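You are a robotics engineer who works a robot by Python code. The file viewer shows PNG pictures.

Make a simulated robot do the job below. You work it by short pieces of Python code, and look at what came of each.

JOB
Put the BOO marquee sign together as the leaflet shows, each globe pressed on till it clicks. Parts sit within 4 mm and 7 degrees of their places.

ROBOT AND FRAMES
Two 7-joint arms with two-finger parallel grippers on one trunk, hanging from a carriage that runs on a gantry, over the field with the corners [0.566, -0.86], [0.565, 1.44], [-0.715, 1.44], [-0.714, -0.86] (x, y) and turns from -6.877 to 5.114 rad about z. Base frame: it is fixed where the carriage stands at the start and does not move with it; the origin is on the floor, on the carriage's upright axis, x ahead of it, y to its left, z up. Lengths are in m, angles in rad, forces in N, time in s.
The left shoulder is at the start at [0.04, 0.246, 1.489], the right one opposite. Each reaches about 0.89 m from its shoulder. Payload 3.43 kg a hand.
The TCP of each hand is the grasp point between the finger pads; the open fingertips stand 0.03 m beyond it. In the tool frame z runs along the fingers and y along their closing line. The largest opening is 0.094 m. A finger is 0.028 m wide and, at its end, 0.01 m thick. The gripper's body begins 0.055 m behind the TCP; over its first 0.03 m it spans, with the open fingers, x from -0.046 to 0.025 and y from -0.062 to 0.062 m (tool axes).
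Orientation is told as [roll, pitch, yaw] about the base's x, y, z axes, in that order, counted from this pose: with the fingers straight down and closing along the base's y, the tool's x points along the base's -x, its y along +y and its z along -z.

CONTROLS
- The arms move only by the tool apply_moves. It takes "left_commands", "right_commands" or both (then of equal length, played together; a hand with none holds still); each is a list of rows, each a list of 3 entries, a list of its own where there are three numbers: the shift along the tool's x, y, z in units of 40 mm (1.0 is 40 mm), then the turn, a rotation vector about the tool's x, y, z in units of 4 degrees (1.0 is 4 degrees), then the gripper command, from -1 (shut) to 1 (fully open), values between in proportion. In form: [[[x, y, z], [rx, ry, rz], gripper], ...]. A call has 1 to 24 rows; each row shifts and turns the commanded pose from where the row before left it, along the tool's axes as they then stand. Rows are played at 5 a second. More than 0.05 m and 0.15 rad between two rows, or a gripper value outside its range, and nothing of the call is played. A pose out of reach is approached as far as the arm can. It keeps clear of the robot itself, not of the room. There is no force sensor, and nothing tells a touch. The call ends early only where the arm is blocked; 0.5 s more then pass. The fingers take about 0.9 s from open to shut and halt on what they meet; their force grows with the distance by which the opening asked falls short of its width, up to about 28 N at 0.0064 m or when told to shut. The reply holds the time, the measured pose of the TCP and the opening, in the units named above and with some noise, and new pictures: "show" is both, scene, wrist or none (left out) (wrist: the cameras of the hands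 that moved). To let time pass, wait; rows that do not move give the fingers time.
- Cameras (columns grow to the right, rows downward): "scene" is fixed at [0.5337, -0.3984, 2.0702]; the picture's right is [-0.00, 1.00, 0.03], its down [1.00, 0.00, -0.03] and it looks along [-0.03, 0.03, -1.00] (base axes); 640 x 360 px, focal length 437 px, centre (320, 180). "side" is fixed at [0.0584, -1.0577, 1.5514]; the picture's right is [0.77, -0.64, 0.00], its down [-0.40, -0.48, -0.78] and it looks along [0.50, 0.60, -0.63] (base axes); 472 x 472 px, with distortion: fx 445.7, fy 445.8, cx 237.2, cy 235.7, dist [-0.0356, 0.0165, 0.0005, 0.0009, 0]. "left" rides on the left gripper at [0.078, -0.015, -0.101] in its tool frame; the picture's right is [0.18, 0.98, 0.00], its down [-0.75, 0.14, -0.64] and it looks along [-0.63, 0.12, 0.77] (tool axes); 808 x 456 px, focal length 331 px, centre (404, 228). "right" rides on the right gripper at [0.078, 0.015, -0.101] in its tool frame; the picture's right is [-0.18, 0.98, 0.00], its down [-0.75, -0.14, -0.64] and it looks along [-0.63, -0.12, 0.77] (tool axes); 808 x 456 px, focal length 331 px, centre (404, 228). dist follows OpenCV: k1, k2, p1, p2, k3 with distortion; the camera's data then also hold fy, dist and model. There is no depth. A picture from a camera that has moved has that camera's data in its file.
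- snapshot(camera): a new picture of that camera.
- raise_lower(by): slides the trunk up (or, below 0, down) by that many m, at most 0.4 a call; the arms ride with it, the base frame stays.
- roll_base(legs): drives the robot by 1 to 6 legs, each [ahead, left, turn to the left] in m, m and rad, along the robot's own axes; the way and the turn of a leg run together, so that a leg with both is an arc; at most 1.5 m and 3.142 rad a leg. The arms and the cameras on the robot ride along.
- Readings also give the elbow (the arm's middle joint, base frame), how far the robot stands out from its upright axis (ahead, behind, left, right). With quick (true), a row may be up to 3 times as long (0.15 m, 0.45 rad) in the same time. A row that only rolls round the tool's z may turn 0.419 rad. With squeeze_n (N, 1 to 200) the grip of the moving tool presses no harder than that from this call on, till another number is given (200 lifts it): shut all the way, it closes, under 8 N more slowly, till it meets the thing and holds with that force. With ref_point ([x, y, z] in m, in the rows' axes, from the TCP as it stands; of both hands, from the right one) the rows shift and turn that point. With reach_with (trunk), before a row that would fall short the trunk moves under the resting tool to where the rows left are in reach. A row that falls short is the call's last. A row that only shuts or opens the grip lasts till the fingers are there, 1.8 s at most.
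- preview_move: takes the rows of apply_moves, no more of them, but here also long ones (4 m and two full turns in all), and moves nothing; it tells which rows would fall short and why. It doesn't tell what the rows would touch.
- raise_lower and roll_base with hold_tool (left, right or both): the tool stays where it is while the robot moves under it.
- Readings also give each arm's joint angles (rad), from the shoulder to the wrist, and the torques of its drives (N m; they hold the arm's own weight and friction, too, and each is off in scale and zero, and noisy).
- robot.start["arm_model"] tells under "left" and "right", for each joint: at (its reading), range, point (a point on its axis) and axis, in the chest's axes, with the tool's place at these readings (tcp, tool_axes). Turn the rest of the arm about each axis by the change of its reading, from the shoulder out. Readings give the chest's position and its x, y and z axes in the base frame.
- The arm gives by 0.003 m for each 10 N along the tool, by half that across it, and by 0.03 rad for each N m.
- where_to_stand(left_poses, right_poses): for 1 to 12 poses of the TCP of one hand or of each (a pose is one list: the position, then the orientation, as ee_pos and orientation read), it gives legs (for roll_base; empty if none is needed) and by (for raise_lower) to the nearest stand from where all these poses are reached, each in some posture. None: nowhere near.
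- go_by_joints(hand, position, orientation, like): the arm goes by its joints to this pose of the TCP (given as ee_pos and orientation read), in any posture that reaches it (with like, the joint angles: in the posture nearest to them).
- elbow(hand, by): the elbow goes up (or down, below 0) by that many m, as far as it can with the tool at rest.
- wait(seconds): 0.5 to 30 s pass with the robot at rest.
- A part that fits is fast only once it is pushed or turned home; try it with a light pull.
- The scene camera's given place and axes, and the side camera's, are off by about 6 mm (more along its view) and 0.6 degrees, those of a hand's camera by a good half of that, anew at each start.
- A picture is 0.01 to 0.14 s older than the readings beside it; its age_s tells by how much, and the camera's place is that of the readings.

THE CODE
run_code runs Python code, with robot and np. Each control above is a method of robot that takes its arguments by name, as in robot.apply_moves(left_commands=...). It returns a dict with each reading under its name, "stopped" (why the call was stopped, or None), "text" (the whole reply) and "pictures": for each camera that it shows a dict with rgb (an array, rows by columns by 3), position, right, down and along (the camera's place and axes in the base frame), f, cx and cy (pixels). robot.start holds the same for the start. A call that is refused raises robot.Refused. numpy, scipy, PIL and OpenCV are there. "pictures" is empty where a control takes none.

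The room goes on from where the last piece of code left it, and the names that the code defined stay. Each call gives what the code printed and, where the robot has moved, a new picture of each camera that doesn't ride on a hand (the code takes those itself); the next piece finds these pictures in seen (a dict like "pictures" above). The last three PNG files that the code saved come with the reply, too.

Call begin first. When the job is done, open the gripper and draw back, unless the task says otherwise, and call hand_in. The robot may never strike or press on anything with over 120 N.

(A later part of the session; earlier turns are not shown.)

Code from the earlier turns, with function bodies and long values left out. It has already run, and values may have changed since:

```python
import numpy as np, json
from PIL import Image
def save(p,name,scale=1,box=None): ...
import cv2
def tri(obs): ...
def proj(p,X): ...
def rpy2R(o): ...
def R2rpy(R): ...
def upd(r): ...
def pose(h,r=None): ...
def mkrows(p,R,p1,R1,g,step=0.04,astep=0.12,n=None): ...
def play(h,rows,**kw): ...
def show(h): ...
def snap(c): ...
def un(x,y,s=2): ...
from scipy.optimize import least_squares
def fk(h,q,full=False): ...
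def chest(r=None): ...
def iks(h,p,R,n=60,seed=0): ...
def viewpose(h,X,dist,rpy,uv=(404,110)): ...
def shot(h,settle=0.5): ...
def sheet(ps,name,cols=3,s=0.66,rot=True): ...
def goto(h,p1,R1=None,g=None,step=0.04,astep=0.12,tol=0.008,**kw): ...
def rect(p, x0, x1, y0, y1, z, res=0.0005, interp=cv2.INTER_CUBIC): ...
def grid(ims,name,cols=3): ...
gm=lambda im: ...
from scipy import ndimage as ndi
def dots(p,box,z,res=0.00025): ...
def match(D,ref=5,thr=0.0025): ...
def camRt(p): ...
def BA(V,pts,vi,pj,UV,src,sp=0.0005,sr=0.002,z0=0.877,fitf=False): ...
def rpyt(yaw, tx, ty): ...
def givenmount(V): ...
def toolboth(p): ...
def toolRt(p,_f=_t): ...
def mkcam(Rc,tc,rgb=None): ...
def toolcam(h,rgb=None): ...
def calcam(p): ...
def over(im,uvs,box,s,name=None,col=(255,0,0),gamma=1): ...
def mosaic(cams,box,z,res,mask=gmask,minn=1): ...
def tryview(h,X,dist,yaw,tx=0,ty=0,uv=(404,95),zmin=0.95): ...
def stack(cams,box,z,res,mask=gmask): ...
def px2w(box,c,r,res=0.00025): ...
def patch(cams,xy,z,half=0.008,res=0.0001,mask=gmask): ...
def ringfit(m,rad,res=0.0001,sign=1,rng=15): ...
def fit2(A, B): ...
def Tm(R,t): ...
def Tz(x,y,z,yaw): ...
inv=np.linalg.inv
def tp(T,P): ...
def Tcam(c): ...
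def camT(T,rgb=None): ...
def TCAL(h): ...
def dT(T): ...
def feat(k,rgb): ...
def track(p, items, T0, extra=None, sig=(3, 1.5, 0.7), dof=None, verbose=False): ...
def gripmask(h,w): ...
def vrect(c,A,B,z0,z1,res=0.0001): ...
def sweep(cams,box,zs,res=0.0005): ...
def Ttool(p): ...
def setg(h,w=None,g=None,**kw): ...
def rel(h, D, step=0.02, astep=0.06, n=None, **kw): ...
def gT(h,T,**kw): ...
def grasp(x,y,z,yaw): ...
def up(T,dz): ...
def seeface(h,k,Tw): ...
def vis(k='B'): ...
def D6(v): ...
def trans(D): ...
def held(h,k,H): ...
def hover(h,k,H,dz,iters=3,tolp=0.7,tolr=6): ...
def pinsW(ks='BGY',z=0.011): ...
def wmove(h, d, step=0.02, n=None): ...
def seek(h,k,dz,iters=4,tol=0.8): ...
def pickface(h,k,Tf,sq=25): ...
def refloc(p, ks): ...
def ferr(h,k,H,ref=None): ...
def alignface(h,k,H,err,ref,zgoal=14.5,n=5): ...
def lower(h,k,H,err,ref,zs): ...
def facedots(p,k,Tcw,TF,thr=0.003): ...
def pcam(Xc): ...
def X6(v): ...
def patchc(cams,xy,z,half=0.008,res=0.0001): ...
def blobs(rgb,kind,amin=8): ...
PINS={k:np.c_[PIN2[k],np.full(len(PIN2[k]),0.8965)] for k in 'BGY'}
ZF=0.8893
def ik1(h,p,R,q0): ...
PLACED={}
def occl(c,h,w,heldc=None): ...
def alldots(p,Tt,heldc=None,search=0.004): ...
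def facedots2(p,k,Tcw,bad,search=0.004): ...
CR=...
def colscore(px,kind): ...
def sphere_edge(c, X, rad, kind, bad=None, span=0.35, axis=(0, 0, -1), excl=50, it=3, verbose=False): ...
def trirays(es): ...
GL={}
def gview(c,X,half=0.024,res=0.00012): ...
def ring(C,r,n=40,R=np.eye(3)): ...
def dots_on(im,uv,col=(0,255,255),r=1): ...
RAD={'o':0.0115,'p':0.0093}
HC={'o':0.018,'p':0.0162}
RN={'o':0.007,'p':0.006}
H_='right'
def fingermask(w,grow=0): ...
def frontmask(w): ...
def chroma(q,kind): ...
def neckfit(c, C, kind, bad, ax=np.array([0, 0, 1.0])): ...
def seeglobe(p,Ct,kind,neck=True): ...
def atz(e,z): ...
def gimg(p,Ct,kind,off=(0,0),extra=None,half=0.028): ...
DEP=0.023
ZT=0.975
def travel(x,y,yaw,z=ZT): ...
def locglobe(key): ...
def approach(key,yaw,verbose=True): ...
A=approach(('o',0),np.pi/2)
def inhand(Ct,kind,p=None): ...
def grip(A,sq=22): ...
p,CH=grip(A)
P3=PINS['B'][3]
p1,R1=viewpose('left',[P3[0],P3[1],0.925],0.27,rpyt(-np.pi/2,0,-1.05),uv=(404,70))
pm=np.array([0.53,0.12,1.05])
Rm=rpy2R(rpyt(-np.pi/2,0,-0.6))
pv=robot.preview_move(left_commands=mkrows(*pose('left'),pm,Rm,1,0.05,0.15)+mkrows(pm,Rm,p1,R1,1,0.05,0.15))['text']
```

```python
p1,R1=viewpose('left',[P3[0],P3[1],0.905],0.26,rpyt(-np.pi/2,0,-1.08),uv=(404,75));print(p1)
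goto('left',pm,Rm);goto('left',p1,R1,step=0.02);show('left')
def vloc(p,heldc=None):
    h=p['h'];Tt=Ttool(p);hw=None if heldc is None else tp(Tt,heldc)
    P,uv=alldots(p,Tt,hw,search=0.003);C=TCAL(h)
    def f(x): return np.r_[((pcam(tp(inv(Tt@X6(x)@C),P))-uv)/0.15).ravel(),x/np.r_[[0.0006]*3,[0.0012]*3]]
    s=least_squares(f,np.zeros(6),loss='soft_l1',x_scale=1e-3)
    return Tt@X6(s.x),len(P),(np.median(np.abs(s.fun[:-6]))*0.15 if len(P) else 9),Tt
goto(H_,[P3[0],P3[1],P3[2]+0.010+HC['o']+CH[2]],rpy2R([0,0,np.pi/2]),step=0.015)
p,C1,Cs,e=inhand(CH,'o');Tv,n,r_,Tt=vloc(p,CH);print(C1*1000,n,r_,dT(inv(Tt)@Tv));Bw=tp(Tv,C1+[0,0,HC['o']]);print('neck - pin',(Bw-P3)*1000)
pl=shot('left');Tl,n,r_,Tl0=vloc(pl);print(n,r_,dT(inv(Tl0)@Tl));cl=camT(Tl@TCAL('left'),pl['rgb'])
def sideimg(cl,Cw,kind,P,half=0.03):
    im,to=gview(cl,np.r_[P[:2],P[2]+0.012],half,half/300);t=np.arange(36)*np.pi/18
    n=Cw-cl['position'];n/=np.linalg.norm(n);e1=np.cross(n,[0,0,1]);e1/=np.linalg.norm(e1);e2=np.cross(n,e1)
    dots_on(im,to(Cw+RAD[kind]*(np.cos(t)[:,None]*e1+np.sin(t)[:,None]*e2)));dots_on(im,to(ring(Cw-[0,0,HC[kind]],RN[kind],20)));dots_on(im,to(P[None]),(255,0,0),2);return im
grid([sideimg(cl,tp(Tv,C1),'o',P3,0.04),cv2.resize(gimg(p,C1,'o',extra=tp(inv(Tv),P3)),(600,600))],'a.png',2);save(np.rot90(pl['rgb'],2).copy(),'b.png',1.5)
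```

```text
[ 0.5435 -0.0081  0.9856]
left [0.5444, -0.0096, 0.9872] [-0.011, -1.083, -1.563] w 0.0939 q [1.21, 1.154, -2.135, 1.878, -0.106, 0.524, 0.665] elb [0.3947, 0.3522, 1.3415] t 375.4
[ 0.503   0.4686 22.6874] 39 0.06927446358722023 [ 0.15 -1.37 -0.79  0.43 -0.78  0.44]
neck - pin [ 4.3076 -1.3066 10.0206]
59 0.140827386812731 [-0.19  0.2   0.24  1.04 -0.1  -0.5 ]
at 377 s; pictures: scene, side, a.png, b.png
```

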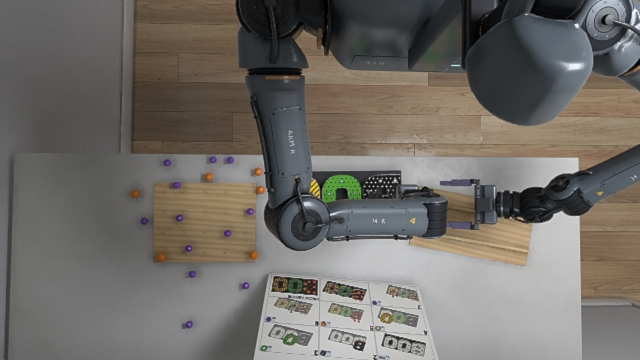

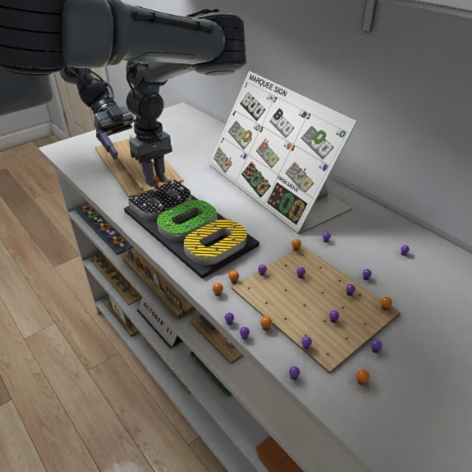

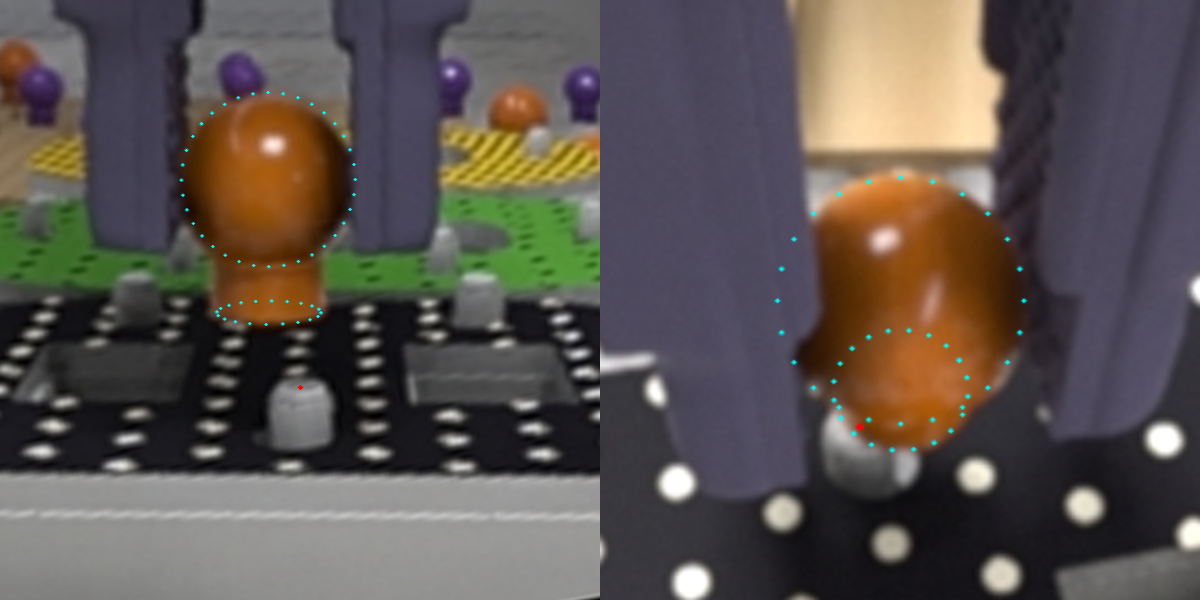

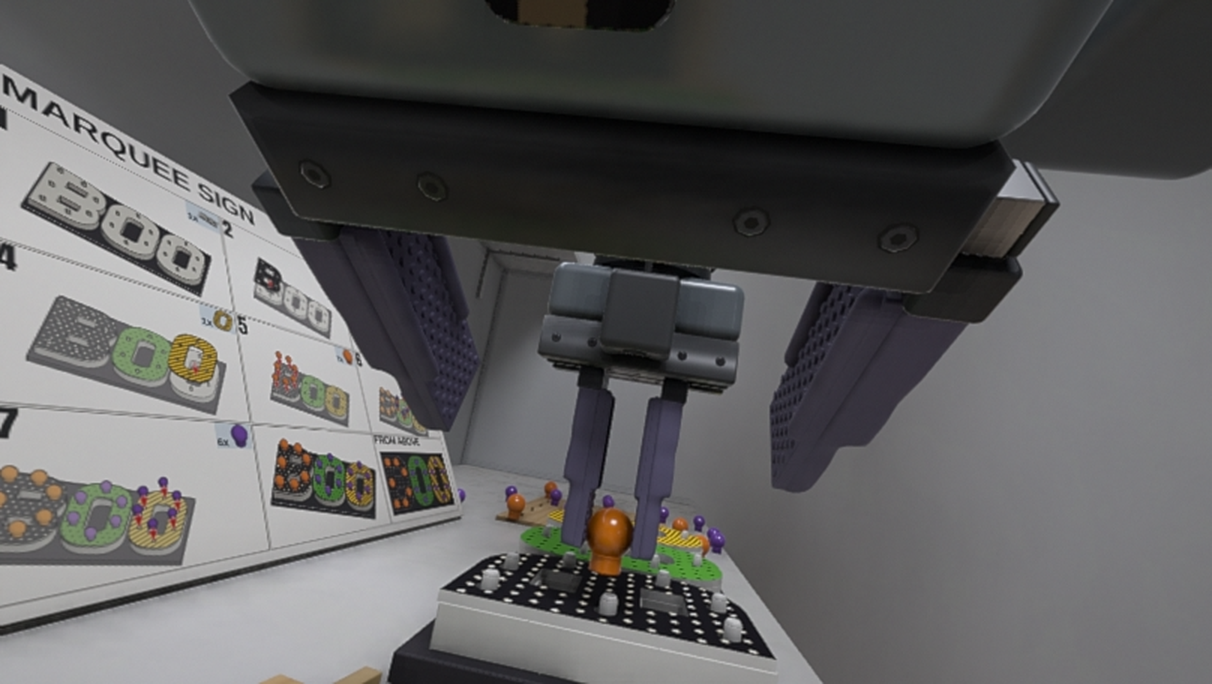

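```python
def gstate(CH,kind,P):
    p,C1,Cs,e=inhand(CH,kind);Tv,n,r_,Tt=vloc(p,CH)
    Bw=tp(Tv,CH+[0,0,HC[kind]]);err=(Bw-P)*1000;tilt=np.cross(Tv[:3,2],[0,0,-1.])[:2]*1000
    print(' neck-pin',err.round(2),'tilt',tilt.round(0),'inhand',None if C1 is None else ((C1-CH)[:2]*1000).round(2),'dots',n,round(r_,2),'tq',p['r'][H_+'_joint torques'][:4])
    return dict(p=p,err=err,Tv=Tv,C1=C1,n=n,Tt=Tt)
def center(CH,kind,P,zg=2.2,tol=0.45,nmax=10):
    for i in range(nmax):
        S=gstate(CH,kind,P);e=S['err']
        if np.hypot(*e[:2])<tol+0.03*i and abs(e[2]-zg)<1.2: break
        v=-np.r_[e[:2],e[2]-zg];v=np.where(np.abs(v)>2,v-np.sign(v)*0.7,v*0.65)
        if abs(e[2]-zg)<0.8: v[2]=0
        wmove(H_,v/1000,step=0.005)
    return S
CH=np.array([0.0003,0.0003,0.0228])
S=center(CH,'o',P3)
def both(S,kind,P):
    pl=shot('left');return [sideimg(camT(Tl@TCAL('left'),pl['rgb']),tp(S['Tv'],CH),kind,P,0.03),cv2.resize(gimg(S['p'],CH,kind,extra=tp(inv(S['Tv']),P)),(600,600))]
grid(both(S,'o',P3),'a.png',2)
```

```text
neck-pin [ 4.51 -1.16  9.92] tilt [-4.  1.] inhand [-0.03  0.05] dots 39 0.06 tq [17.19, -2.64, 9.14, 2.56]
 neck-pin [0.3  0.63 2.94] tilt [-4.  1.] inhand [0.29 0.06] dots 38 0.07 tq [17.2, -2.69, 8.99, 2.65]
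 neck-pin [0.37 0.61 2.98] tilt [-4.  1.] inhand [ 0.16 -0.06] dots 39 0.06 tq [17.11, -2.65, 9.04, 2.64]
 neck-pin [0.38 0.6  2.98] tilt [-4.  1.] inhand [0.24 0.01] dots 38 0.07 tq [17.01, -2.83, 9.0, 2.65]
 neck-pin [ 0.44 -0.45  2.95] tilt [-4.  0.] inhand [ 0.06 -0.09] dots 38 0.05 tq [17.18, -3.19, 8.99, 2.61]
 neck-pin [ 0.34 -0.35  2.96] tilt [-4.  0.] inhand [0.18 0.06] dots 39 0.06 tq [17.08, -2.7, 8.95, 2.72]
at 383 s; pictures: scene, side, a.png
```

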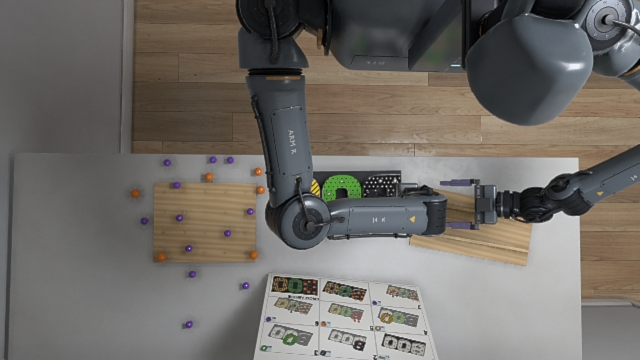

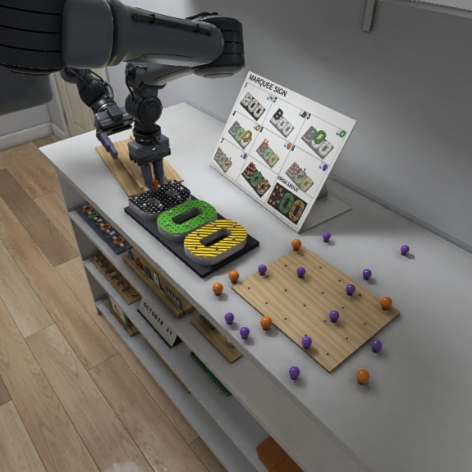

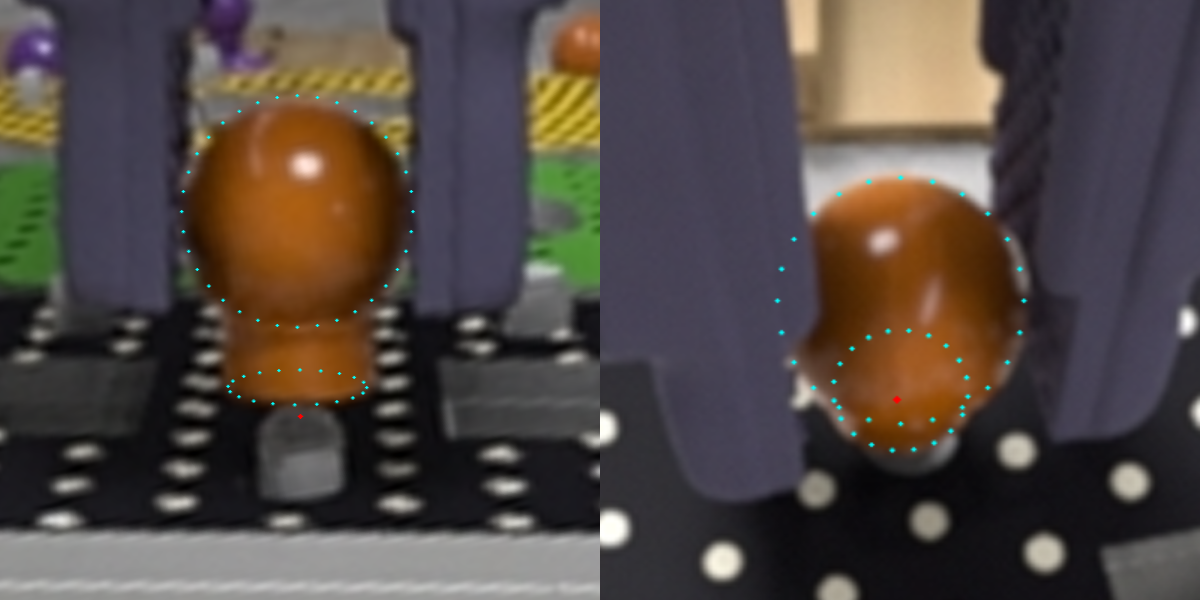

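```python
zc=S['err'][2];ims=[]
for i in range(8):
    wmove(H_,[0,0,-0.0015]);zc-=1.5;S=gstate(CH,'o',P3);lag=S['err'][2]-zc;print('   cmd',round(zc,1),'lag',round(lag,2))
    if i in(2,4,6,7) or lag>2.2: ims.append(both(S,'o',P3)[0])
    if lag>2.2: break
grid(ims,'a.png',2)
```

```text
neck-pin [ 0.29 -0.34  1.88] tilt [-4.  1.] inhand [ 0.09 -0.03] dots 37 0.06 tq [17.21, -2.91, 8.95, 2.74]
   cmd 1.5 lag 0.42
 neck-pin [ 0.23 -0.3   0.82] tilt [-4.  1.] inhand [0.2  0.12] dots 36 0.06 tq [17.1, -2.67, 8.97, 2.73]
   cmd -0.0 lag 0.87
 neck-pin [ 1.36 -0.34 -0.8 ] tilt [-5.  1.] inhand [0.2  0.22] dots 36 0.06 tq [17.07, -2.67, 8.93, 2.64]
   cmd -1.5 lag 0.74
 neck-pin [ 0.35 -0.32 -2.87] tilt [-4.  1.] inhand [0.23 0.16] dots 35 0.05 tq [17.06, -2.71, 9.05, 2.77]
   cmd -3.0 lag 0.17
 neck-pin [ 0.29 -0.28 -4.87] tilt [-4.  1.] inhand [0.26 0.18] dots 36 0.07 tq [17.13, -2.7, 8.96, 2.74]
   cmd -4.5 lag -0.32
 neck-pin [ 0.65  0.06 -6.01] tilt [-2. -1.] inhand [0.17 0.09] dots 36 0.06 tq [17.68, -3.25, 9.64, 2.07]
   cmd -6.0 lag 0.03
 neck-pin [ 0.51  0.01 -6.03] tilt [-4.  0.] inhand [0.2  0.25] dots 36 0.06 tq [17.16, -2.52, 9.11, 2.6]
   cmd -7.5 lag 1.51
 neck-pin [ 0.52 -0.33 -7.17] tilt [-2. -1.] inhand [0.28 0.28] dots 36 0.06 tq [17.32, -2.32, 8.57, 1.74]
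   cmd -9.0 lag 1.87
at 393 s; pictures: scene, side, a.png
```

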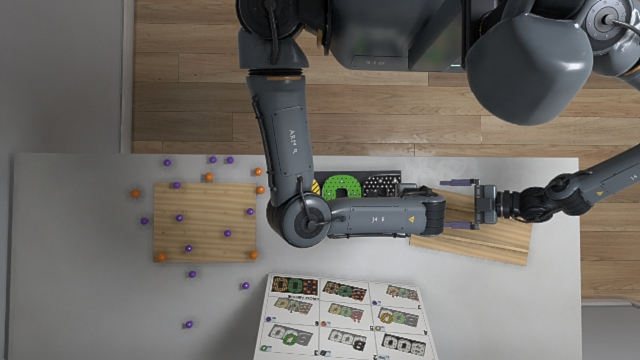

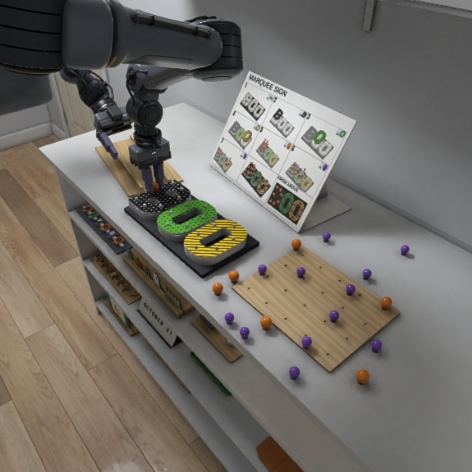

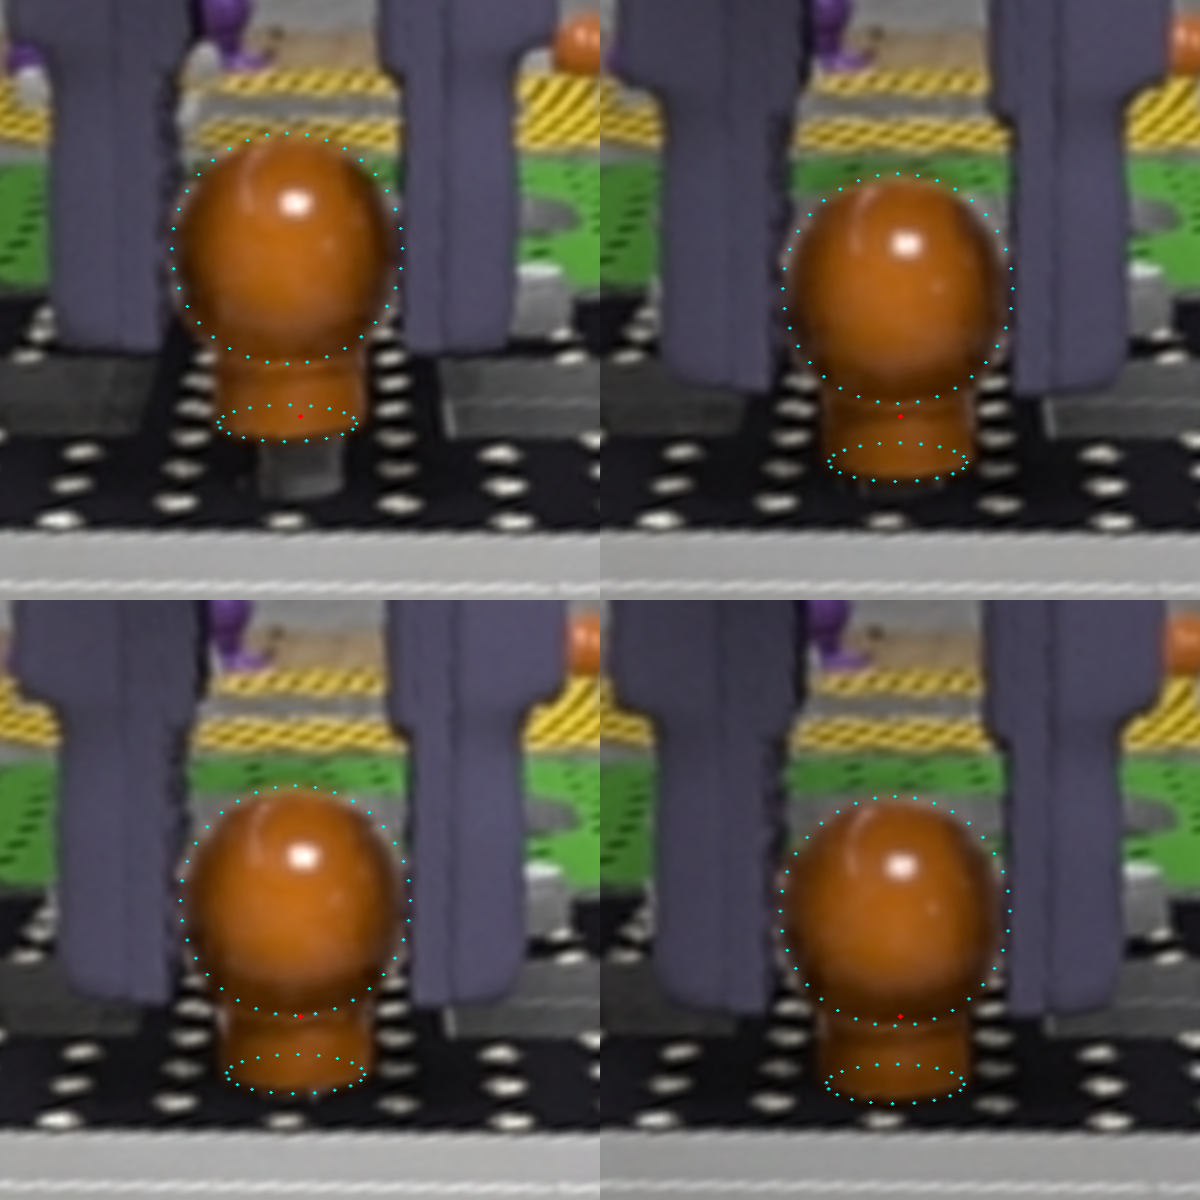

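```python
ims=[]
for i in range(5):
    wmove(H_,[0,0,-0.0011]);zc-=1.1;S=gstate(CH,'o',P3);lag=S['err'][2]-zc;print('   cmd',round(zc,1),'lag',round(lag,2),S['p']['r']['right_gripper_width'])
    if i in(1,4): ims.append(both(S,'o',P3)[0])
grid(ims,'a.png',2)
```

```text
neck-pin [ 0.53 -0.32 -7.16] tilt [-3. -2.] inhand [0.31 0.23] dots 36 0.06 tq [16.11, -1.77, 7.29, 0.96]
   cmd -10.1 lag 2.98 0.0219
 neck-pin [ 0.53 -0.31 -7.16] tilt [-3. -2.] inhand [-0.06 -0.17] dots 36 0.06 tq [15.93, -1.87, 7.26, 1.08]
   cmd -11.2 lag 4.08 0.0219
 neck-pin [ 0.53 -0.31 -7.18] tilt [-3.  1.] inhand [0.1 0. ] dots 36 0.07 tq [14.82, -2.27, 6.61, 1.28]
   cmd -12.3 lag 5.17 0.0219
 neck-pin [ 0.52 -0.29 -7.19] tilt [-5.  0.] inhand [0.32 0.39] dots 36 0.07 tq [13.77, -0.87, 5.02, 0.81]
   cmd -13.4 lag 6.25 0.0218
 neck-pin [ 0.46 -0.26 -7.34] tilt [-5. -1.] inhand [0.08 0.13] dots 36 0.07 tq [12.6, -1.16, 3.86, -0.04]
   cmd -14.5 lag 7.2 0.0219
at 398 s; pictures: scene, side, a.png
```

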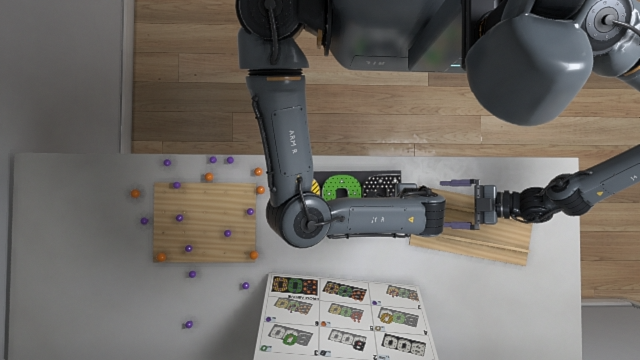

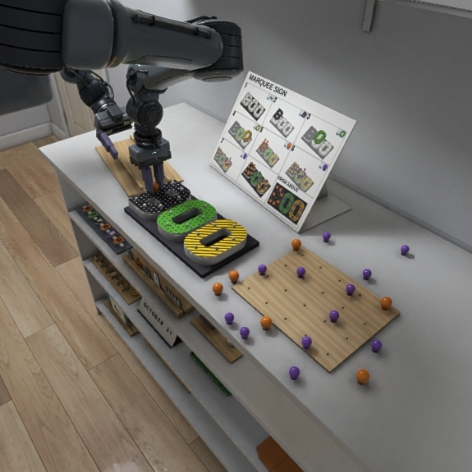

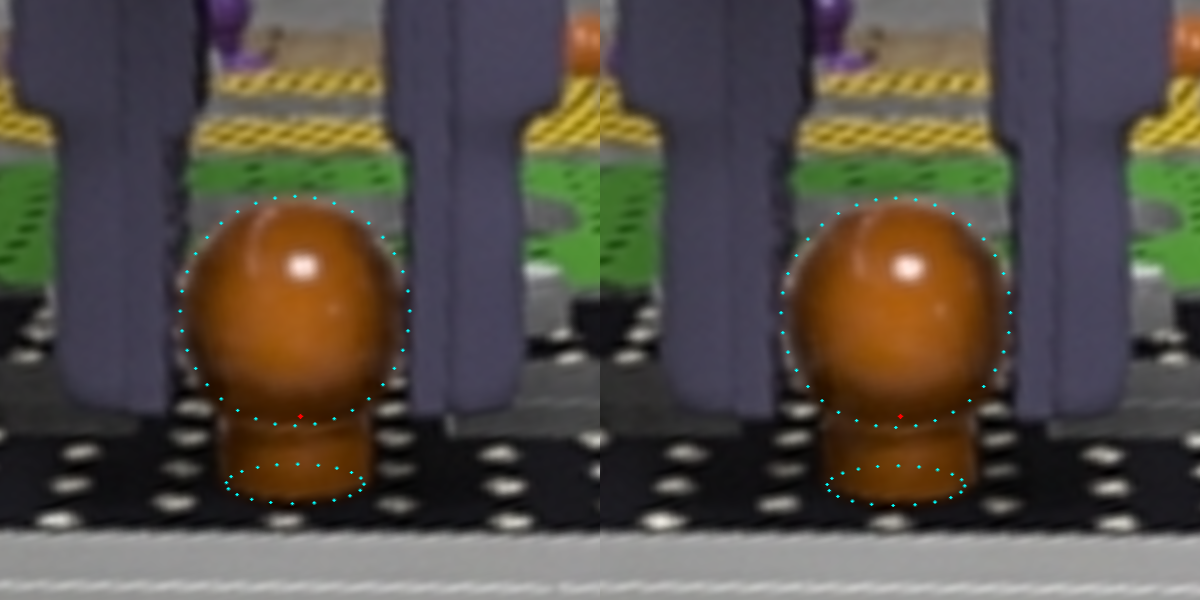

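```python
wmove(H_,[0,0,0.007],step=0.003);S=gstate(CH,'o',P3)
setg(H_,0.029);S=gstate(CH,'o',P3);i0=both(S,'o',P3)
setg(H_,g=-1,squeeze_n=1.5);S=gstate(CH,'o',P3);print(S['p']['r']['right_gripper_width']);i1=both(S,'o',P3)
wmove(H_,[0,0,0.002],step=0.001);S=gstate(CH,'o',P3)
wmove(H_,[0,0,0.002],step=0.001);S=gstate(CH,'o',P3);print(S['p']['r']['right_gripper_width']);i2=both(S,'o',P3)
grid([i0[0],i1[0],i2[0],i0[1],i1[1],i2[1]],'a.png',3)
```

```text
neck-pin [-0.04 -0.4  -7.26] tilt [-7. -1.] inhand [-0.02 -0.03] dots 36 0.05 tq [17.38, -1.37, 7.84, 1.47]
 neck-pin [ 0.98 -1.52 -8.17] tilt [ 3. -1.] inhand [-2.09  0.95] dots 34 0.06 tq [17.03, -3.35, 8.83, 2.75]
 neck-pin [ 0.13 -1.4  -8.01] tilt [2. 2.] inhand [-2.73 -0.12] dots 34 0.07 tq [18.1, -2.4, 8.94, 1.88]
0.0232
 neck-pin [ 0.08 -1.52 -6.86] tilt [2. 4.] inhand [-1.23  0.02] dots 35 0.05 tq [18.22, -3.32, 9.72, 2.93]
 neck-pin [ 0.01 -0.89 -4.35] tilt [2. 4.] inhand [1.02 0.33] dots 35 0.06 tq [17.92, -2.83, 9.71, 3.13]
0.0233
at 407 s; pictures: scene, side, a.png
```

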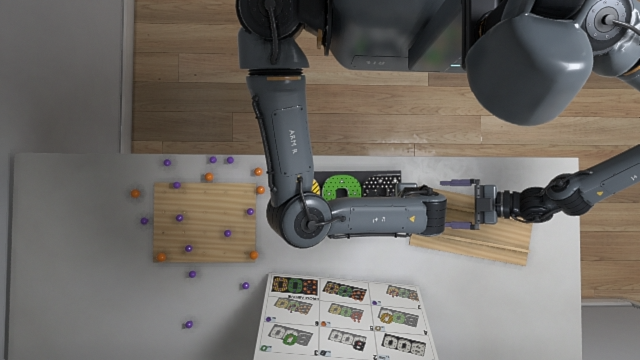

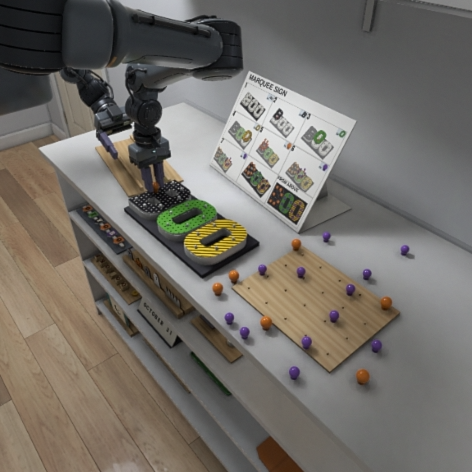

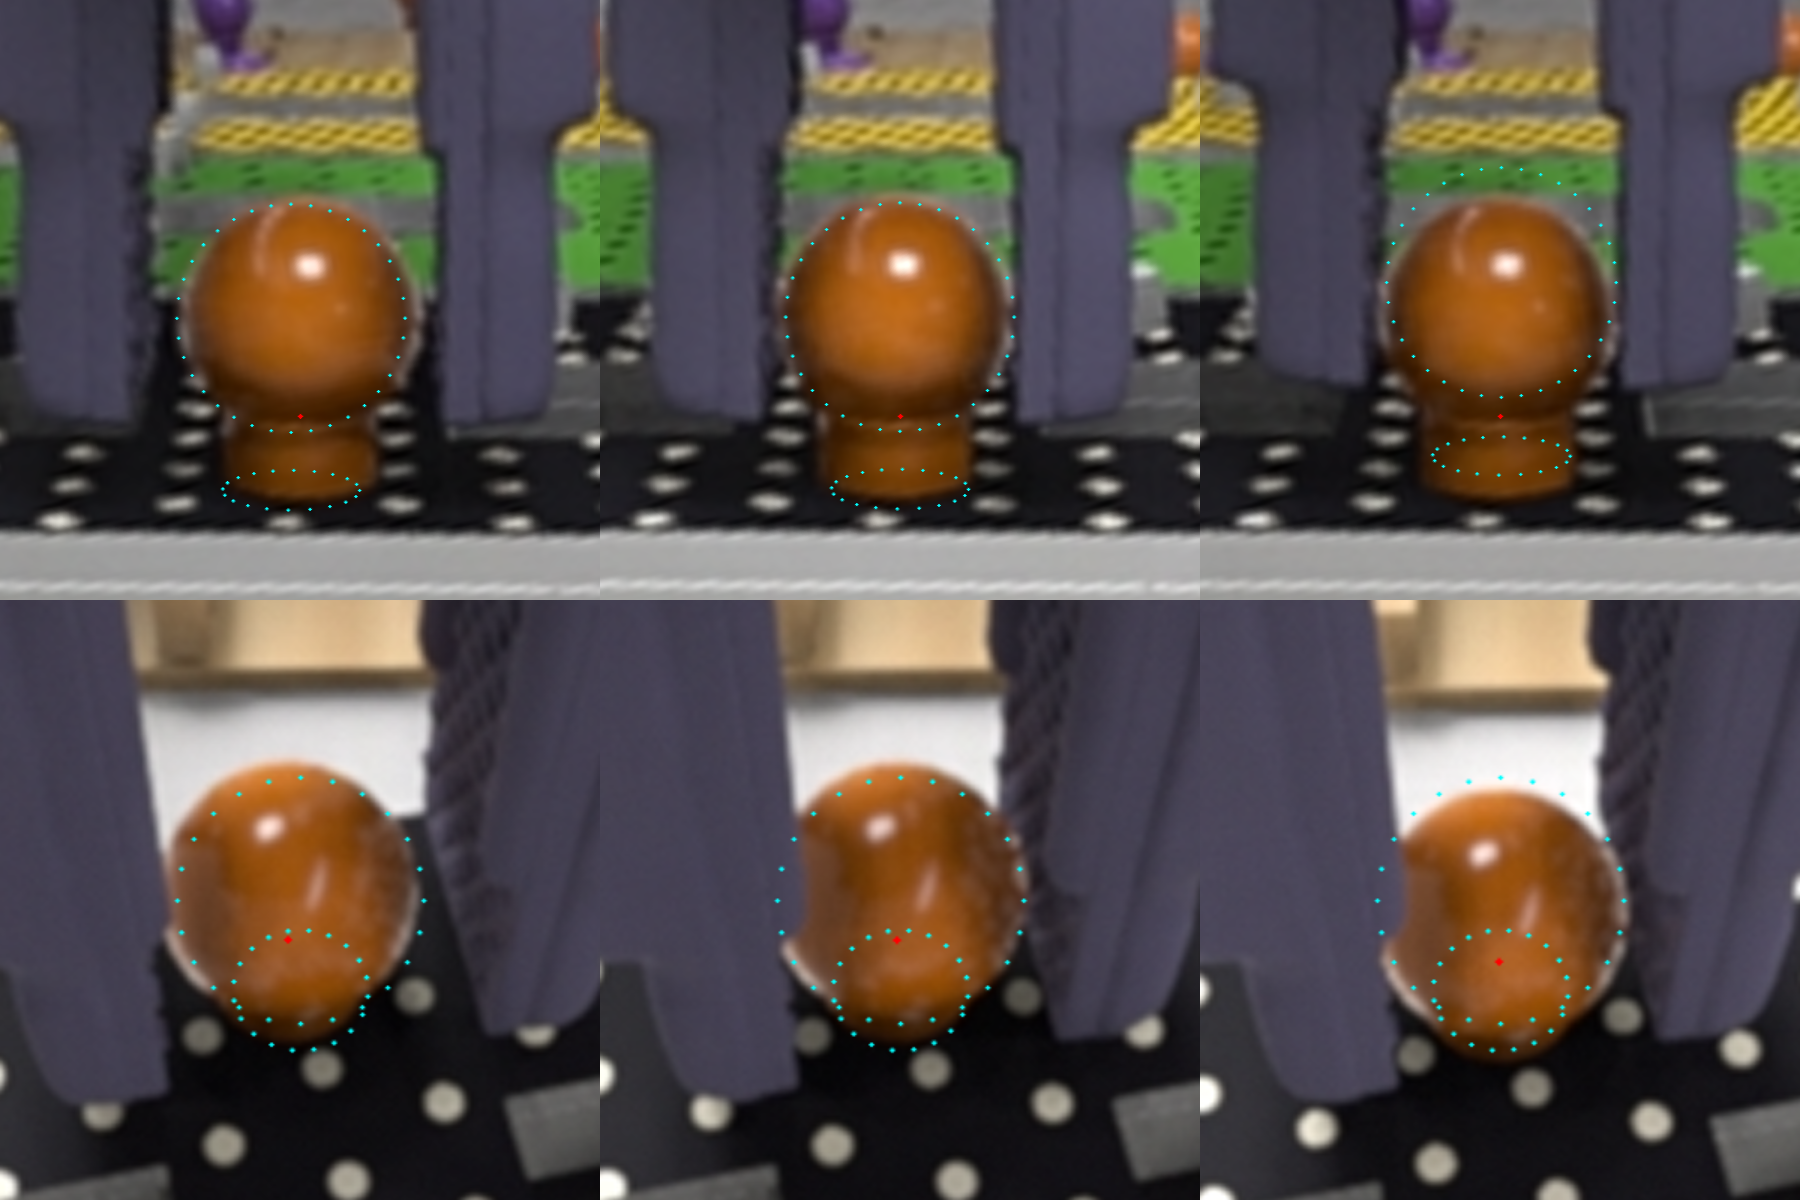

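```python
setg(H_,0.030,squeeze_n=22);wmove(H_,[0,0,0.03],step=0.01);PLACED['B',3]=('o',0);del GL['o',0]
RP={'B':0.0032,'G':0.002,'Y':0.002}
def ringscore(m,r,res=0.0001,rng=22):
    gy,gx=np.gradient(cv2.GaussianBlur(m,(0,0),2));c=(m.shape[0])/2;ang=np.arange(48)*np.pi/24;r_=r/res
    yy,xx=np.meshgrid(np.arange(-rng,rng+.1,0.5),np.arange(-rng,rng+.1,0.5),indexing='ij');Y=c+yy[...,None]+r_*np.sin(ang);X=c+xx[...,None]+r_*np.cos(ang)
    g=-(ndi.map_coordinates(gy,[Y,X],order=1)*np.sin(ang)+ndi.map_coordinates(gx,[Y,X],order=1)*np.cos(ang))
    sc_=(np.sign(g)*np.sqrt(np.abs(g))).mean(2);i=np.unravel_index(sc_.argmax(),sc_.shape);return sc_[i],np.array([-yy[i]*res,-xx[i]*res])
def pinoffs(c,k,bad):
    out={}
    for i,P in enumerate(PINS[k]):
        if (k,i) in PLACED: continue
        v=P-c['position']
        if v@c['along']<0.05 or -v[2]/np.linalg.norm(v)<0.62: continue
        uv=np.round(proj(c,ring(P,RP[k]+0.0025,12))).astype(int)
        if uv.min()<2 or uv[:,0].max()>805 or uv[:,1].max()>453 or bad[uv[:,1],uv[:,0]].any(): continue
        m=rect(c,P[0]-0.008+0.00005,P[0]+0.008,P[1]-0.008+0.00005,P[1]+0.008,P[2],0.0001)[...,2].astype(np.float32)/255
        s_,o=ringscore(m,RP[k]+0.0001);out[i]=(o,s_)
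    return out
for k in 'BGY':
    E=[]
    for c in CR:
        o=pinoffs(c,k,gripmask('right',0.094))
        for i,(d,s_) in o.items():
            v=(PINS[k][i]-c['position'])[:2];v/=np.linalg.norm(v);E.append([d[0]*1000,d[1]*1000,d@v*1000,s_])
    E=np.array(E);print(k,len(E),'mean',E.mean(0),'sd',E.std(0),'max',np.abs(E).max(0))
def ballmask(c,bad,X,r):
    m=bad.astype(np.uint8);a=np.arange(24)*np.pi/12;n=np.asarray(X)-c['position']
    if n@c['along']<0.03: return bad
    n/=np.linalg.norm(n);e1=np.cross(n,[1,0.3,0.1]);e1/=np.linalg.norm(e1);e2=np.cross(n,e1)
    cv2.fillConvexPoly(m,np.round(proj(c,X+r*(np.cos(a)[:,None]*e1+np.sin(a)[:,None]*e2))).astype(np.int32),1);return m>0
def lookpins(k,heldc=None,kind='o'):
    p=shot(H_);Tv,n,r_,Tt=vloc(p,heldc);c=camT(Tv@TCAL(H_),p['rgb']);bad=gripmask(H_,p['r'][H_+'_gripper_width'])
    for (kk_,i) in PLACED: bad=ballmask(c,bad,PINS[kk_][i]+[0,0,0.01],0.013)
    if heldc is not None: bad=ballmask(c,ballmask(c,bad,tp(Tv,heldc),RAD[kind]+0.0005),tp(Tv,heldc+[0,0,HC[kind]-0.002]),RN[kind]+0.001)
    o=pinoffs(c,k,bad);print(' dots',n,round(r_,2),'vis-read',((Tv[:3,3]-Tt[:3,3])*1000).round(2),'pins',{i:((d*1000).round(2).tolist(),round(float(s_),2)) for i,(d,s_) in o.items()});return p,Tv,Tt,o
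p,Tv,Tt,o=lookpins('B');wmove(H_,[0,-0.02,0.02]);p,Tv,Tt,o=lookpins('B');save(np.rot90(p['rgb'],2).copy(),'a.png',1.5)
```

```text
B 84 mean [0.0226 0.1357 0.116  0.1768] sd [0.295  0.1886 0.2219 0.0137] max [0.95   0.55   0.54   0.2104]
G 86 mean [-0.0436  0.05    0.12    0.1755] sd [0.1581 0.227  0.1626 0.0141] max [0.55   0.7    0.5899 0.2019]
Y 33 mean [-0.0091 -0.0409  0.0346  0.1592] sd [0.1196 0.1654 0.1598 0.0123] max [0.2    0.45   0.3607 0.1826]
 dots 37 0.05 vis-read [ 0.72 -0.14  0.16] pins {0: ([-0.05, 0.1], 0.2), 1: ([0.25, -0.1], 0.19), 5: ([0.25, 0.25], 0.2)}
 dots 44 0.04 vis-read [0.58 0.87 0.45] pins {1: ([0.1, 0.15], 0.2), 2: ([0.3, -0.35], 0.17), 5: ([0.25, 0.2], 0.2), 6: ([0.1, 0.15], 0.21)}
at 411 s; pictures: scene, side, a.png
```

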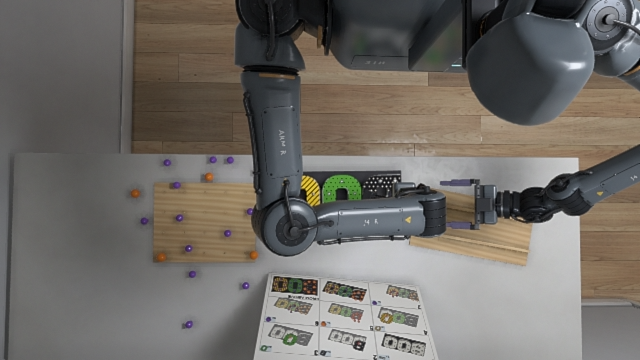

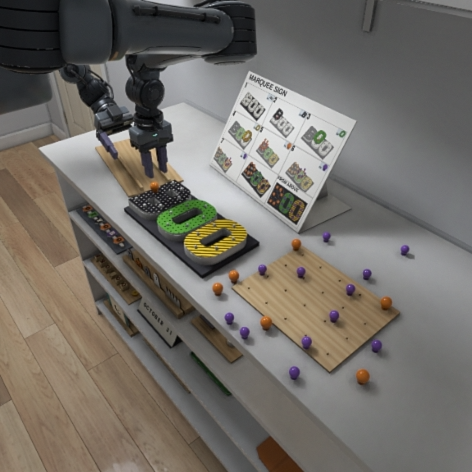

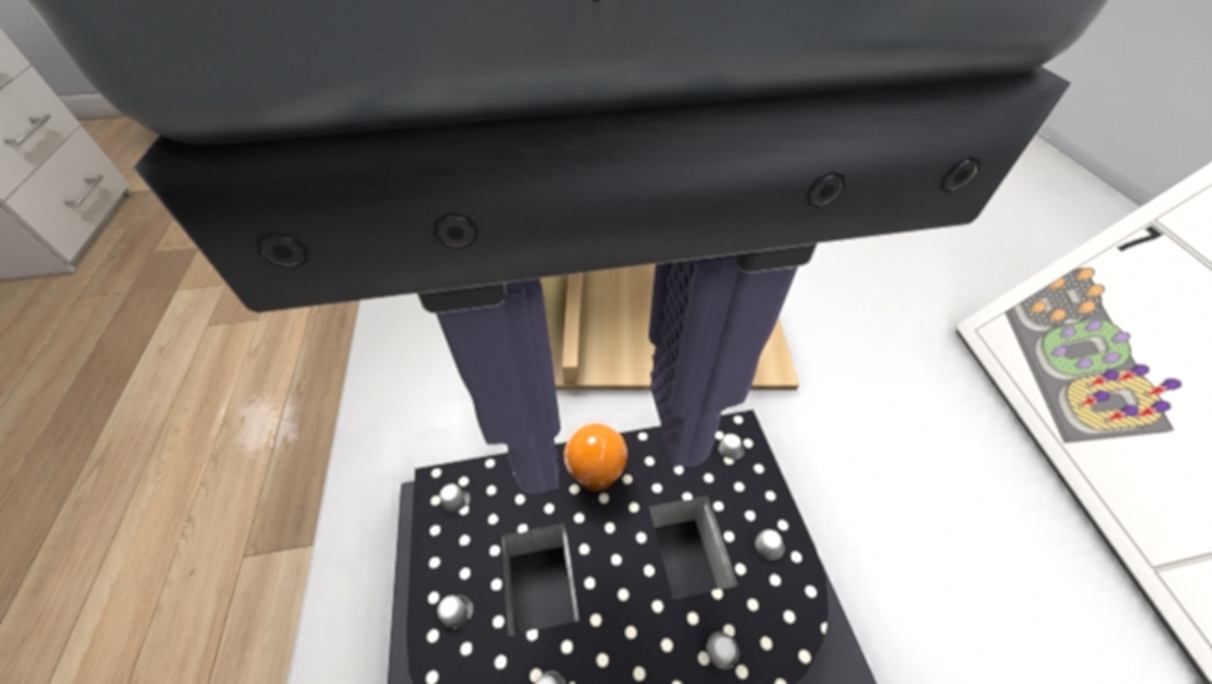

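```python
goto('left',pose('left')[0]+[0,0.035,0.005],step=0.02)
pl=shot('left');Tl=vloc(pl)[0]
Y0=0.00035;ZSEAT=-7.2
def fingerclear(c,yaw,w,obst):
    R=rpy2R([0,0,yaw]);best=1
    for X,r in obst:
        q=R.T@np.r_[np.asarray(X)[:2]-c[:2],0];dx=max(abs(q[0])-0.014,0);ay=abs(q[1]);dy=max(w/2-ay,ay-(w/2+0.011),0);best=min(best,np.hypot(dx,dy)-r)
    return best
def bestyaw(c,w,obst,pref=np.pi/2,lo=0.8,hi=3.3,want=0.008):
    ys=np.arange(lo,hi,0.05);cl=np.array([fingerclear(c,y,w,obst) for y in ys]);sc_=np.minimum(cl,want)*1000-np.abs(ys-pref)*1.0;i=sc_.argmax();return float(ys[i]),float(cl[i])
def pickyaw(key,pref=np.pi/2):
    ob=[(X,RAD[k[0]]) for k,X in GL.items() if k!=key]+[((x,-0.456),0.001) for x in np.arange(0.455,0.64,0.005)]
    return bestyaw(GL[key],2*RAD[key[0]]+0.016,ob,pref,want=0.012)
def placeyaw(k,i,kind,pref=np.pi/2):
    ob=[(PINS[a][b],RAD[v[0]]) for (a,b),v in PLACED.items()]
    return bestyaw(PINS[k][i],2*RAD[kind]+0.007,ob,pref)
def approach(key,yaw,verbose=True):
    kind=key[0];X=GL[key]
    if not travel(X[0],X[1],yaw): raise RuntimeError('travel')
    setg(H_,2*RAD[kind]+0.016,squeeze_n=22)
    p,Tt,Ct,Xw,e=locglobe(key)
    if np.linalg.norm(Xw-X)>0.005: raise RuntimeError('globe moved? '+str(Xw-X))
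    Rg=rpy2R([0,0,yaw]);D=inv(Tt)@Tm(Rg,[X[0],X[1],X[2]+RAD[kind]+0.037])
    if np.abs(dT(D)[3:]).max()<6: D=trans(D)
    rel(H_,D,step=0.02)
    p,Tt,Ct,Xw,e=locglobe(key)
    if np.linalg.norm(Xw-X)>0.004 or np.abs(Ct[:2]).max()>0.006: raise RuntimeError('globe off '+str(Xw-X)+str(Ct))
    rel(H_,D6([Ct[0]*700,(Ct[1]-Y0)*700,(Ct[2]-DEP)*1000-12,0,0,0]),step=0.01)
    p,Tt,Ct,Xw,e=locglobe(key)
    if np.abs(Ct[:2]).max()>0.004: raise RuntimeError('off '+str(Ct))
    rel(H_,D6([Ct[0]*500,(Ct[1]-Y0)*500,(Ct[2]-DEP)*1000,0,0,0]),step=0.005);log=[]
    for i in range(9):
        p,Tt,Ct,Xw,e=locglobe(key);dr=RAD[kind]/np.sin(e['al']);log.append((Ct,e['o']+e['n']*dr))
        if abs(Ct[1]-Y0)<0.00035+0.00005*i and abs(Ct[0])<0.0018 and abs(Ct[2]-DEP)<0.0016: break
        if i==8: break
        v=np.array([Ct[0]*0.5*(abs(Ct[0])>0.0007),(Ct[1]-Y0)*0.7,(Ct[2]-DEP)*0.6*(abs(Ct[2]-DEP)>0.001)])*1000;rel(H_,D6([*v,0,0,0]))
    print(' globe in tool',(Ct*1000).round(2),'by size',(log[-1][1]*1000).round(2),e['N'],round(e['rms'],2),'tries',len(log))
    if abs(Ct[1]-Y0)>0.001: raise RuntimeError('not centred')
    return dict(p=p,Tt=Tt,Ct=Ct,e=e,log=log,key=key)
def grip(A,sq=22):
    kind=A['key'][0];Ct=A['Ct'].copy();Ct[1]=Y0
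    setg(H_,2*RAD[kind]+0.005);setg(H_,g=-1,squeeze_n=sq)
    p,C1,Cs,e=inhand(Ct,kind);w=p['r'][H_+'_gripper_width'];zg=tp(inv(Ttool(p)),GL[A['key']])[2]
    if C1 is None or abs(w-(2*RAD[kind]-0.001))>0.002: raise RuntimeError('bad grip '+str(w))
    Ct[2]=0.5*(Ct[2]+zg)
    rel(H_,D6([0,0,-12,0,0,0]),step=0.006);Cs_=[]
    for j in range(3):
        p,C2,Cs,e=inhand(Ct,kind,None if j==0 else dict(p,rgb=snap(H_)['rgb']));Cs_.append(C2)
    C2=np.mean(Cs_,0);print(' gripped',(C1*1000).round(2),'lifted',(np.array(Cs_)*1000).round(2).tolist(),e['N'],w)
    if np.abs(C2-C1)[:2].max()>0.0015: raise RuntimeError('slipped')
    CH=np.array([0.7*C2[0]+0.3*A['Ct'][0],Y0,Ct[2]]);return p,CH
def gstate(CH,kind,P,quiet=False):
    p,C1,Cs,e=inhand(CH,kind);Tv,n,r_,Tt=vloc(p,CH)
    Bw=tp(Tv,CH+[0,0,HC[kind]]);err=(Bw-P)*1000;tilt=np.cross(Tv[:3,2],[0,0,-1.])[:2]*1000
    if not quiet: print(' neck-pin',err.round(2),'tilt',tilt.round(0),'inhand',None if C1 is None else ((C1-CH)[:2]*1000).round(2),'ref',n,round(r_,2),'tq',p['r'][H_+'_joint torques'][:4])
    return dict(p=p,err=err,Tv=Tv,C1=C1,n=n,Tt=Tt,e=e,tilt=tilt)
def center(CH,kind,P,zg=2.2,tol=0.5,nmax=10):
    for i in range(nmax):
        S=gstate(CH,kind,P,quiet=True);e=S['err']
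        if (np.hypot(*e[:2])<tol+0.04*i and abs(e[2]-zg)<1.3) or i==nmax-1: break
        v=-np.r_[e[:2],e[2]-zg];v=np.where(np.abs(v)>2,v-np.sign(v)*0.7,v*0.65)
        if abs(e[2]-zg)<0.8: v[2]=0
        wmove(H_,v/1000,step=0.005)
    print(' centred',S['err'].round(2),'tilt',S['tilt'].round(0),'ref',S['n'],'tries',i+1);return S
def globez(S,P):
    # height of the globe's centre where the sight ray passes the pin's axis
    e=S['e'];o=tp(S['Tv'],e['o']);n=S['Tv'][:3,:3]@e['n'];t=((P[:2]-o[:2])@n[:2])/(n[:2]@n[:2]);return (o[2]+t*n[2]-ZF)*1000
def carry(k,i,kind,CH,yaw):
    P=PINS[k][i].copy()
    if not travel(P[0],P[1],yaw): raise RuntimeError('travel')
    Rg=rpy2R([0,0,yaw]);p=shot(H_);Tt=Ttool(p);D=inv(Tt)@Tm(Rg,P+[0,0,0.03+HC[kind]+CH[2]]-Rg@[CH[0],CH[1],0])
    rel(H_,D if np.abs(dT(D)[3:]).max()>6 else trans(D),step=0.01)
    p,Tv,Tt,o=lookpins(k,CH,kind);ds=np.array([d for d,s_ in o.values() if s_>0.12])
    if len(ds):
        md=np.median(ds,0)
        if np.linalg.norm(md)>0.0005: P[:2]+=md*(0.6 if len(ds)==1 else 1);print(' pin shifted by',md*1000)
    Bw=tp(Tv,CH+[0,0,HC[kind]]);e=(Bw-P)
    if np.abs(e[:2]).max()>0.003: wmove(H_,np.r_[-e[:2]*0.85,0]);e[:2]*=0.15
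    wmove(H_,-np.r_[e[:2]*0.7,e[2]-0.006],step=0.008)
    return P,center(CH,kind,P)
def insert(S,CH,kind,P,push=7.0):
    if np.hypot(*S['err'][:2])>1.0: raise RuntimeError('not centred over pin')
    zc=S['err'][2]
    for zt in (0.5,-1.5,-4,-7):
        xy=-S['err'][:2]*0.5*(np.abs(S['err'][:2])>0.6)
        wmove(H_,np.r_[xy,zt-zc]/1000,step=0.0012);zc=zt;S=gstate(CH,kind,P);lag=S['err'][2]-zc
        if lag>2.3 and S['err'][2]>ZSEAT+1.6: raise RuntimeError('resistance at %.1f'%S['err'][2])
        if S['C1'] is not None and np.abs(S['C1']-CH)[:2].max()>0.0013: raise RuntimeError('globe moved in hand')
    t0=S['p']['r'][H_+'_joint torques']
    wmove(H_,[0,0,(ZSEAT-push-zc)/1000],step=0.0012);S=gstate(CH,kind,P);Sp=S
    wmove(H_,[0,0,(push-0.5)/1000],step=0.003)
    if abs(S['err'][2]-ZSEAT)>1.3: raise RuntimeError('seat depth odd %.1f'%S['err'][2])
    return Sp
def pulltest(CH,kind,P):
    setg(H_,2*RAD[kind]+0.006);setg(H_,g=-1,squeeze_n=1.5);S0=gstate(CH,kind,P,quiet=True)
    wmove(H_,[0,0,0.004],step=0.001);S1=gstate(CH,kind,P,quiet=True);w=S1['p']['r'][H_+'_gripper_width']
    z0,z1=globez(S0,P),globez(S1,P);dz=S1['err'][2]-S0['err'][2]
    ok=(z1-z0)<0.45*dz and dz>2 and abs(w-2*RAD[kind])<0.0015
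    print(' pull: hand rose %.1f, globe centre %.1f -> %.1f, width %.4f'%(dz,z0,z1,w),'FAST' if ok else 'NOT FAST?');return ok,S0,S1
def finish(k,i,key):
    setg(H_,2*RAD[key[0]]+0.007,squeeze_n=22);wmove(H_,[0,0,0.022],step=0.008);PLACED[k,i]=key;GL.pop(key,None)
ST={}
def fetch(key,pref=np.pi/2):
    y,cl=pickyaw(key,pref);print('pick',key,GL[key].round(3),'yaw',round(y,2),'clear',round(cl,4))
    A=approach(key,y);p,CH=grip(A);ST.update(A=A,CH=CH,key=key,pg=p);return CH
def put(k,i,pref=np.pi/2,watch=False):
    key=ST['key'];kind=key[0];CH=ST['CH'];y,cl=placeyaw(k,i,kind,pref);print('place',k,i,'yaw',round(y,2),'clear',round(cl,4),'CH',(CH*1000).round(2))
    P,S=carry(k,i,kind,CH,y);ST.update(P=P,S=S);ims=[gimg(S['p'],CH,kind,extra=tp(inv(S['Tv']),P))]
    def side(S): return cv2.resize(sideimg(camT(Tl@TCAL('left'),snap('left')['rgb']),tp(S['Tv'],CH),kind,P,0.03),(400,400))
    if watch: ims.append(side(S))
    ST['ims']=ims
    Sp=insert(S,CH,kind,P);ok,S0,S1=pulltest(CH,kind,P);ims+=[gimg(S0['p'],CH,kind),gimg(S1['p'],CH,kind)]
    if watch: ims.append(side(S1))
    if not ok: raise RuntimeError('pull test')
    finish(k,i,key);return ims
fetch(('o',3));ims=put('B',0,watch=True);grid(ims,'a.png',3)
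```

```text
pick ('o', 3) [ 0.689 -0.522  0.874] yaw 1.55 clear 0.0452
 globe in tool [ 0.06  0.24 23.41] by size [-0.4   0.15 24.19] 44 0.15 tries 2
 gripped [ 0.94  0.41 23.41] lifted [[0.22, 0.3, 23.38], [0.3, 0.26, 23.38], [0.2, 0.28, 23.38]] 21 0.0218
place B 0 yaw 1.55 clear 0.0207 CH [ 0.19  0.35 23.38]
 dots 32 0.05 vis-read [0.14 0.09 0.31] pins {0: ([0.1, -0.05], 0.18), 1: ([0.4, -0.45], 0.17), 5: ([0.3, 0.2], 0.19)}
 centred [ 0.23 -0.09  3.41] tilt [-2.  1.] ref 31 tries 5
 neck-pin [-0.13  0.07 -0.85] tilt [-2.  1.] inhand [ 0.28 -0.28] ref 31 0.04 tq [18.87, -2.87, 8.8, 2.17]
 neck-pin [-0.1   0.06 -1.87] tilt [-2.  1.] inhand [ 0.16 -0.29] ref 31 0.04 tq [18.6, -3.04, 8.76, 2.22]
 neck-pin [ 0.2  -0.75 -4.15] tilt [-6.  0.] inhand [ 0.54 -0.06] ref 31 0.04 tq [19.2, -1.14, 7.71, 1.28]
 neck-pin [ 0.17 -0.52 -7.28] tilt [-3.  1.] inhand [0.25 0.06] ref 31 0.03 tq [18.73, -3.2, 8.41, 2.0]
 neck-pin [ 0.3  -0.25 -7.67] tilt [ 0. -3.] inhand [0.27 0.48] ref 30 0.04 tq [13.54, -1.31, 4.74, -0.18]
 pull: hand rose 4.2, globe centre 16.5 -> 18.3, width 0.0234 FAST
at 448 s; pictures: scene, side, a.png
```

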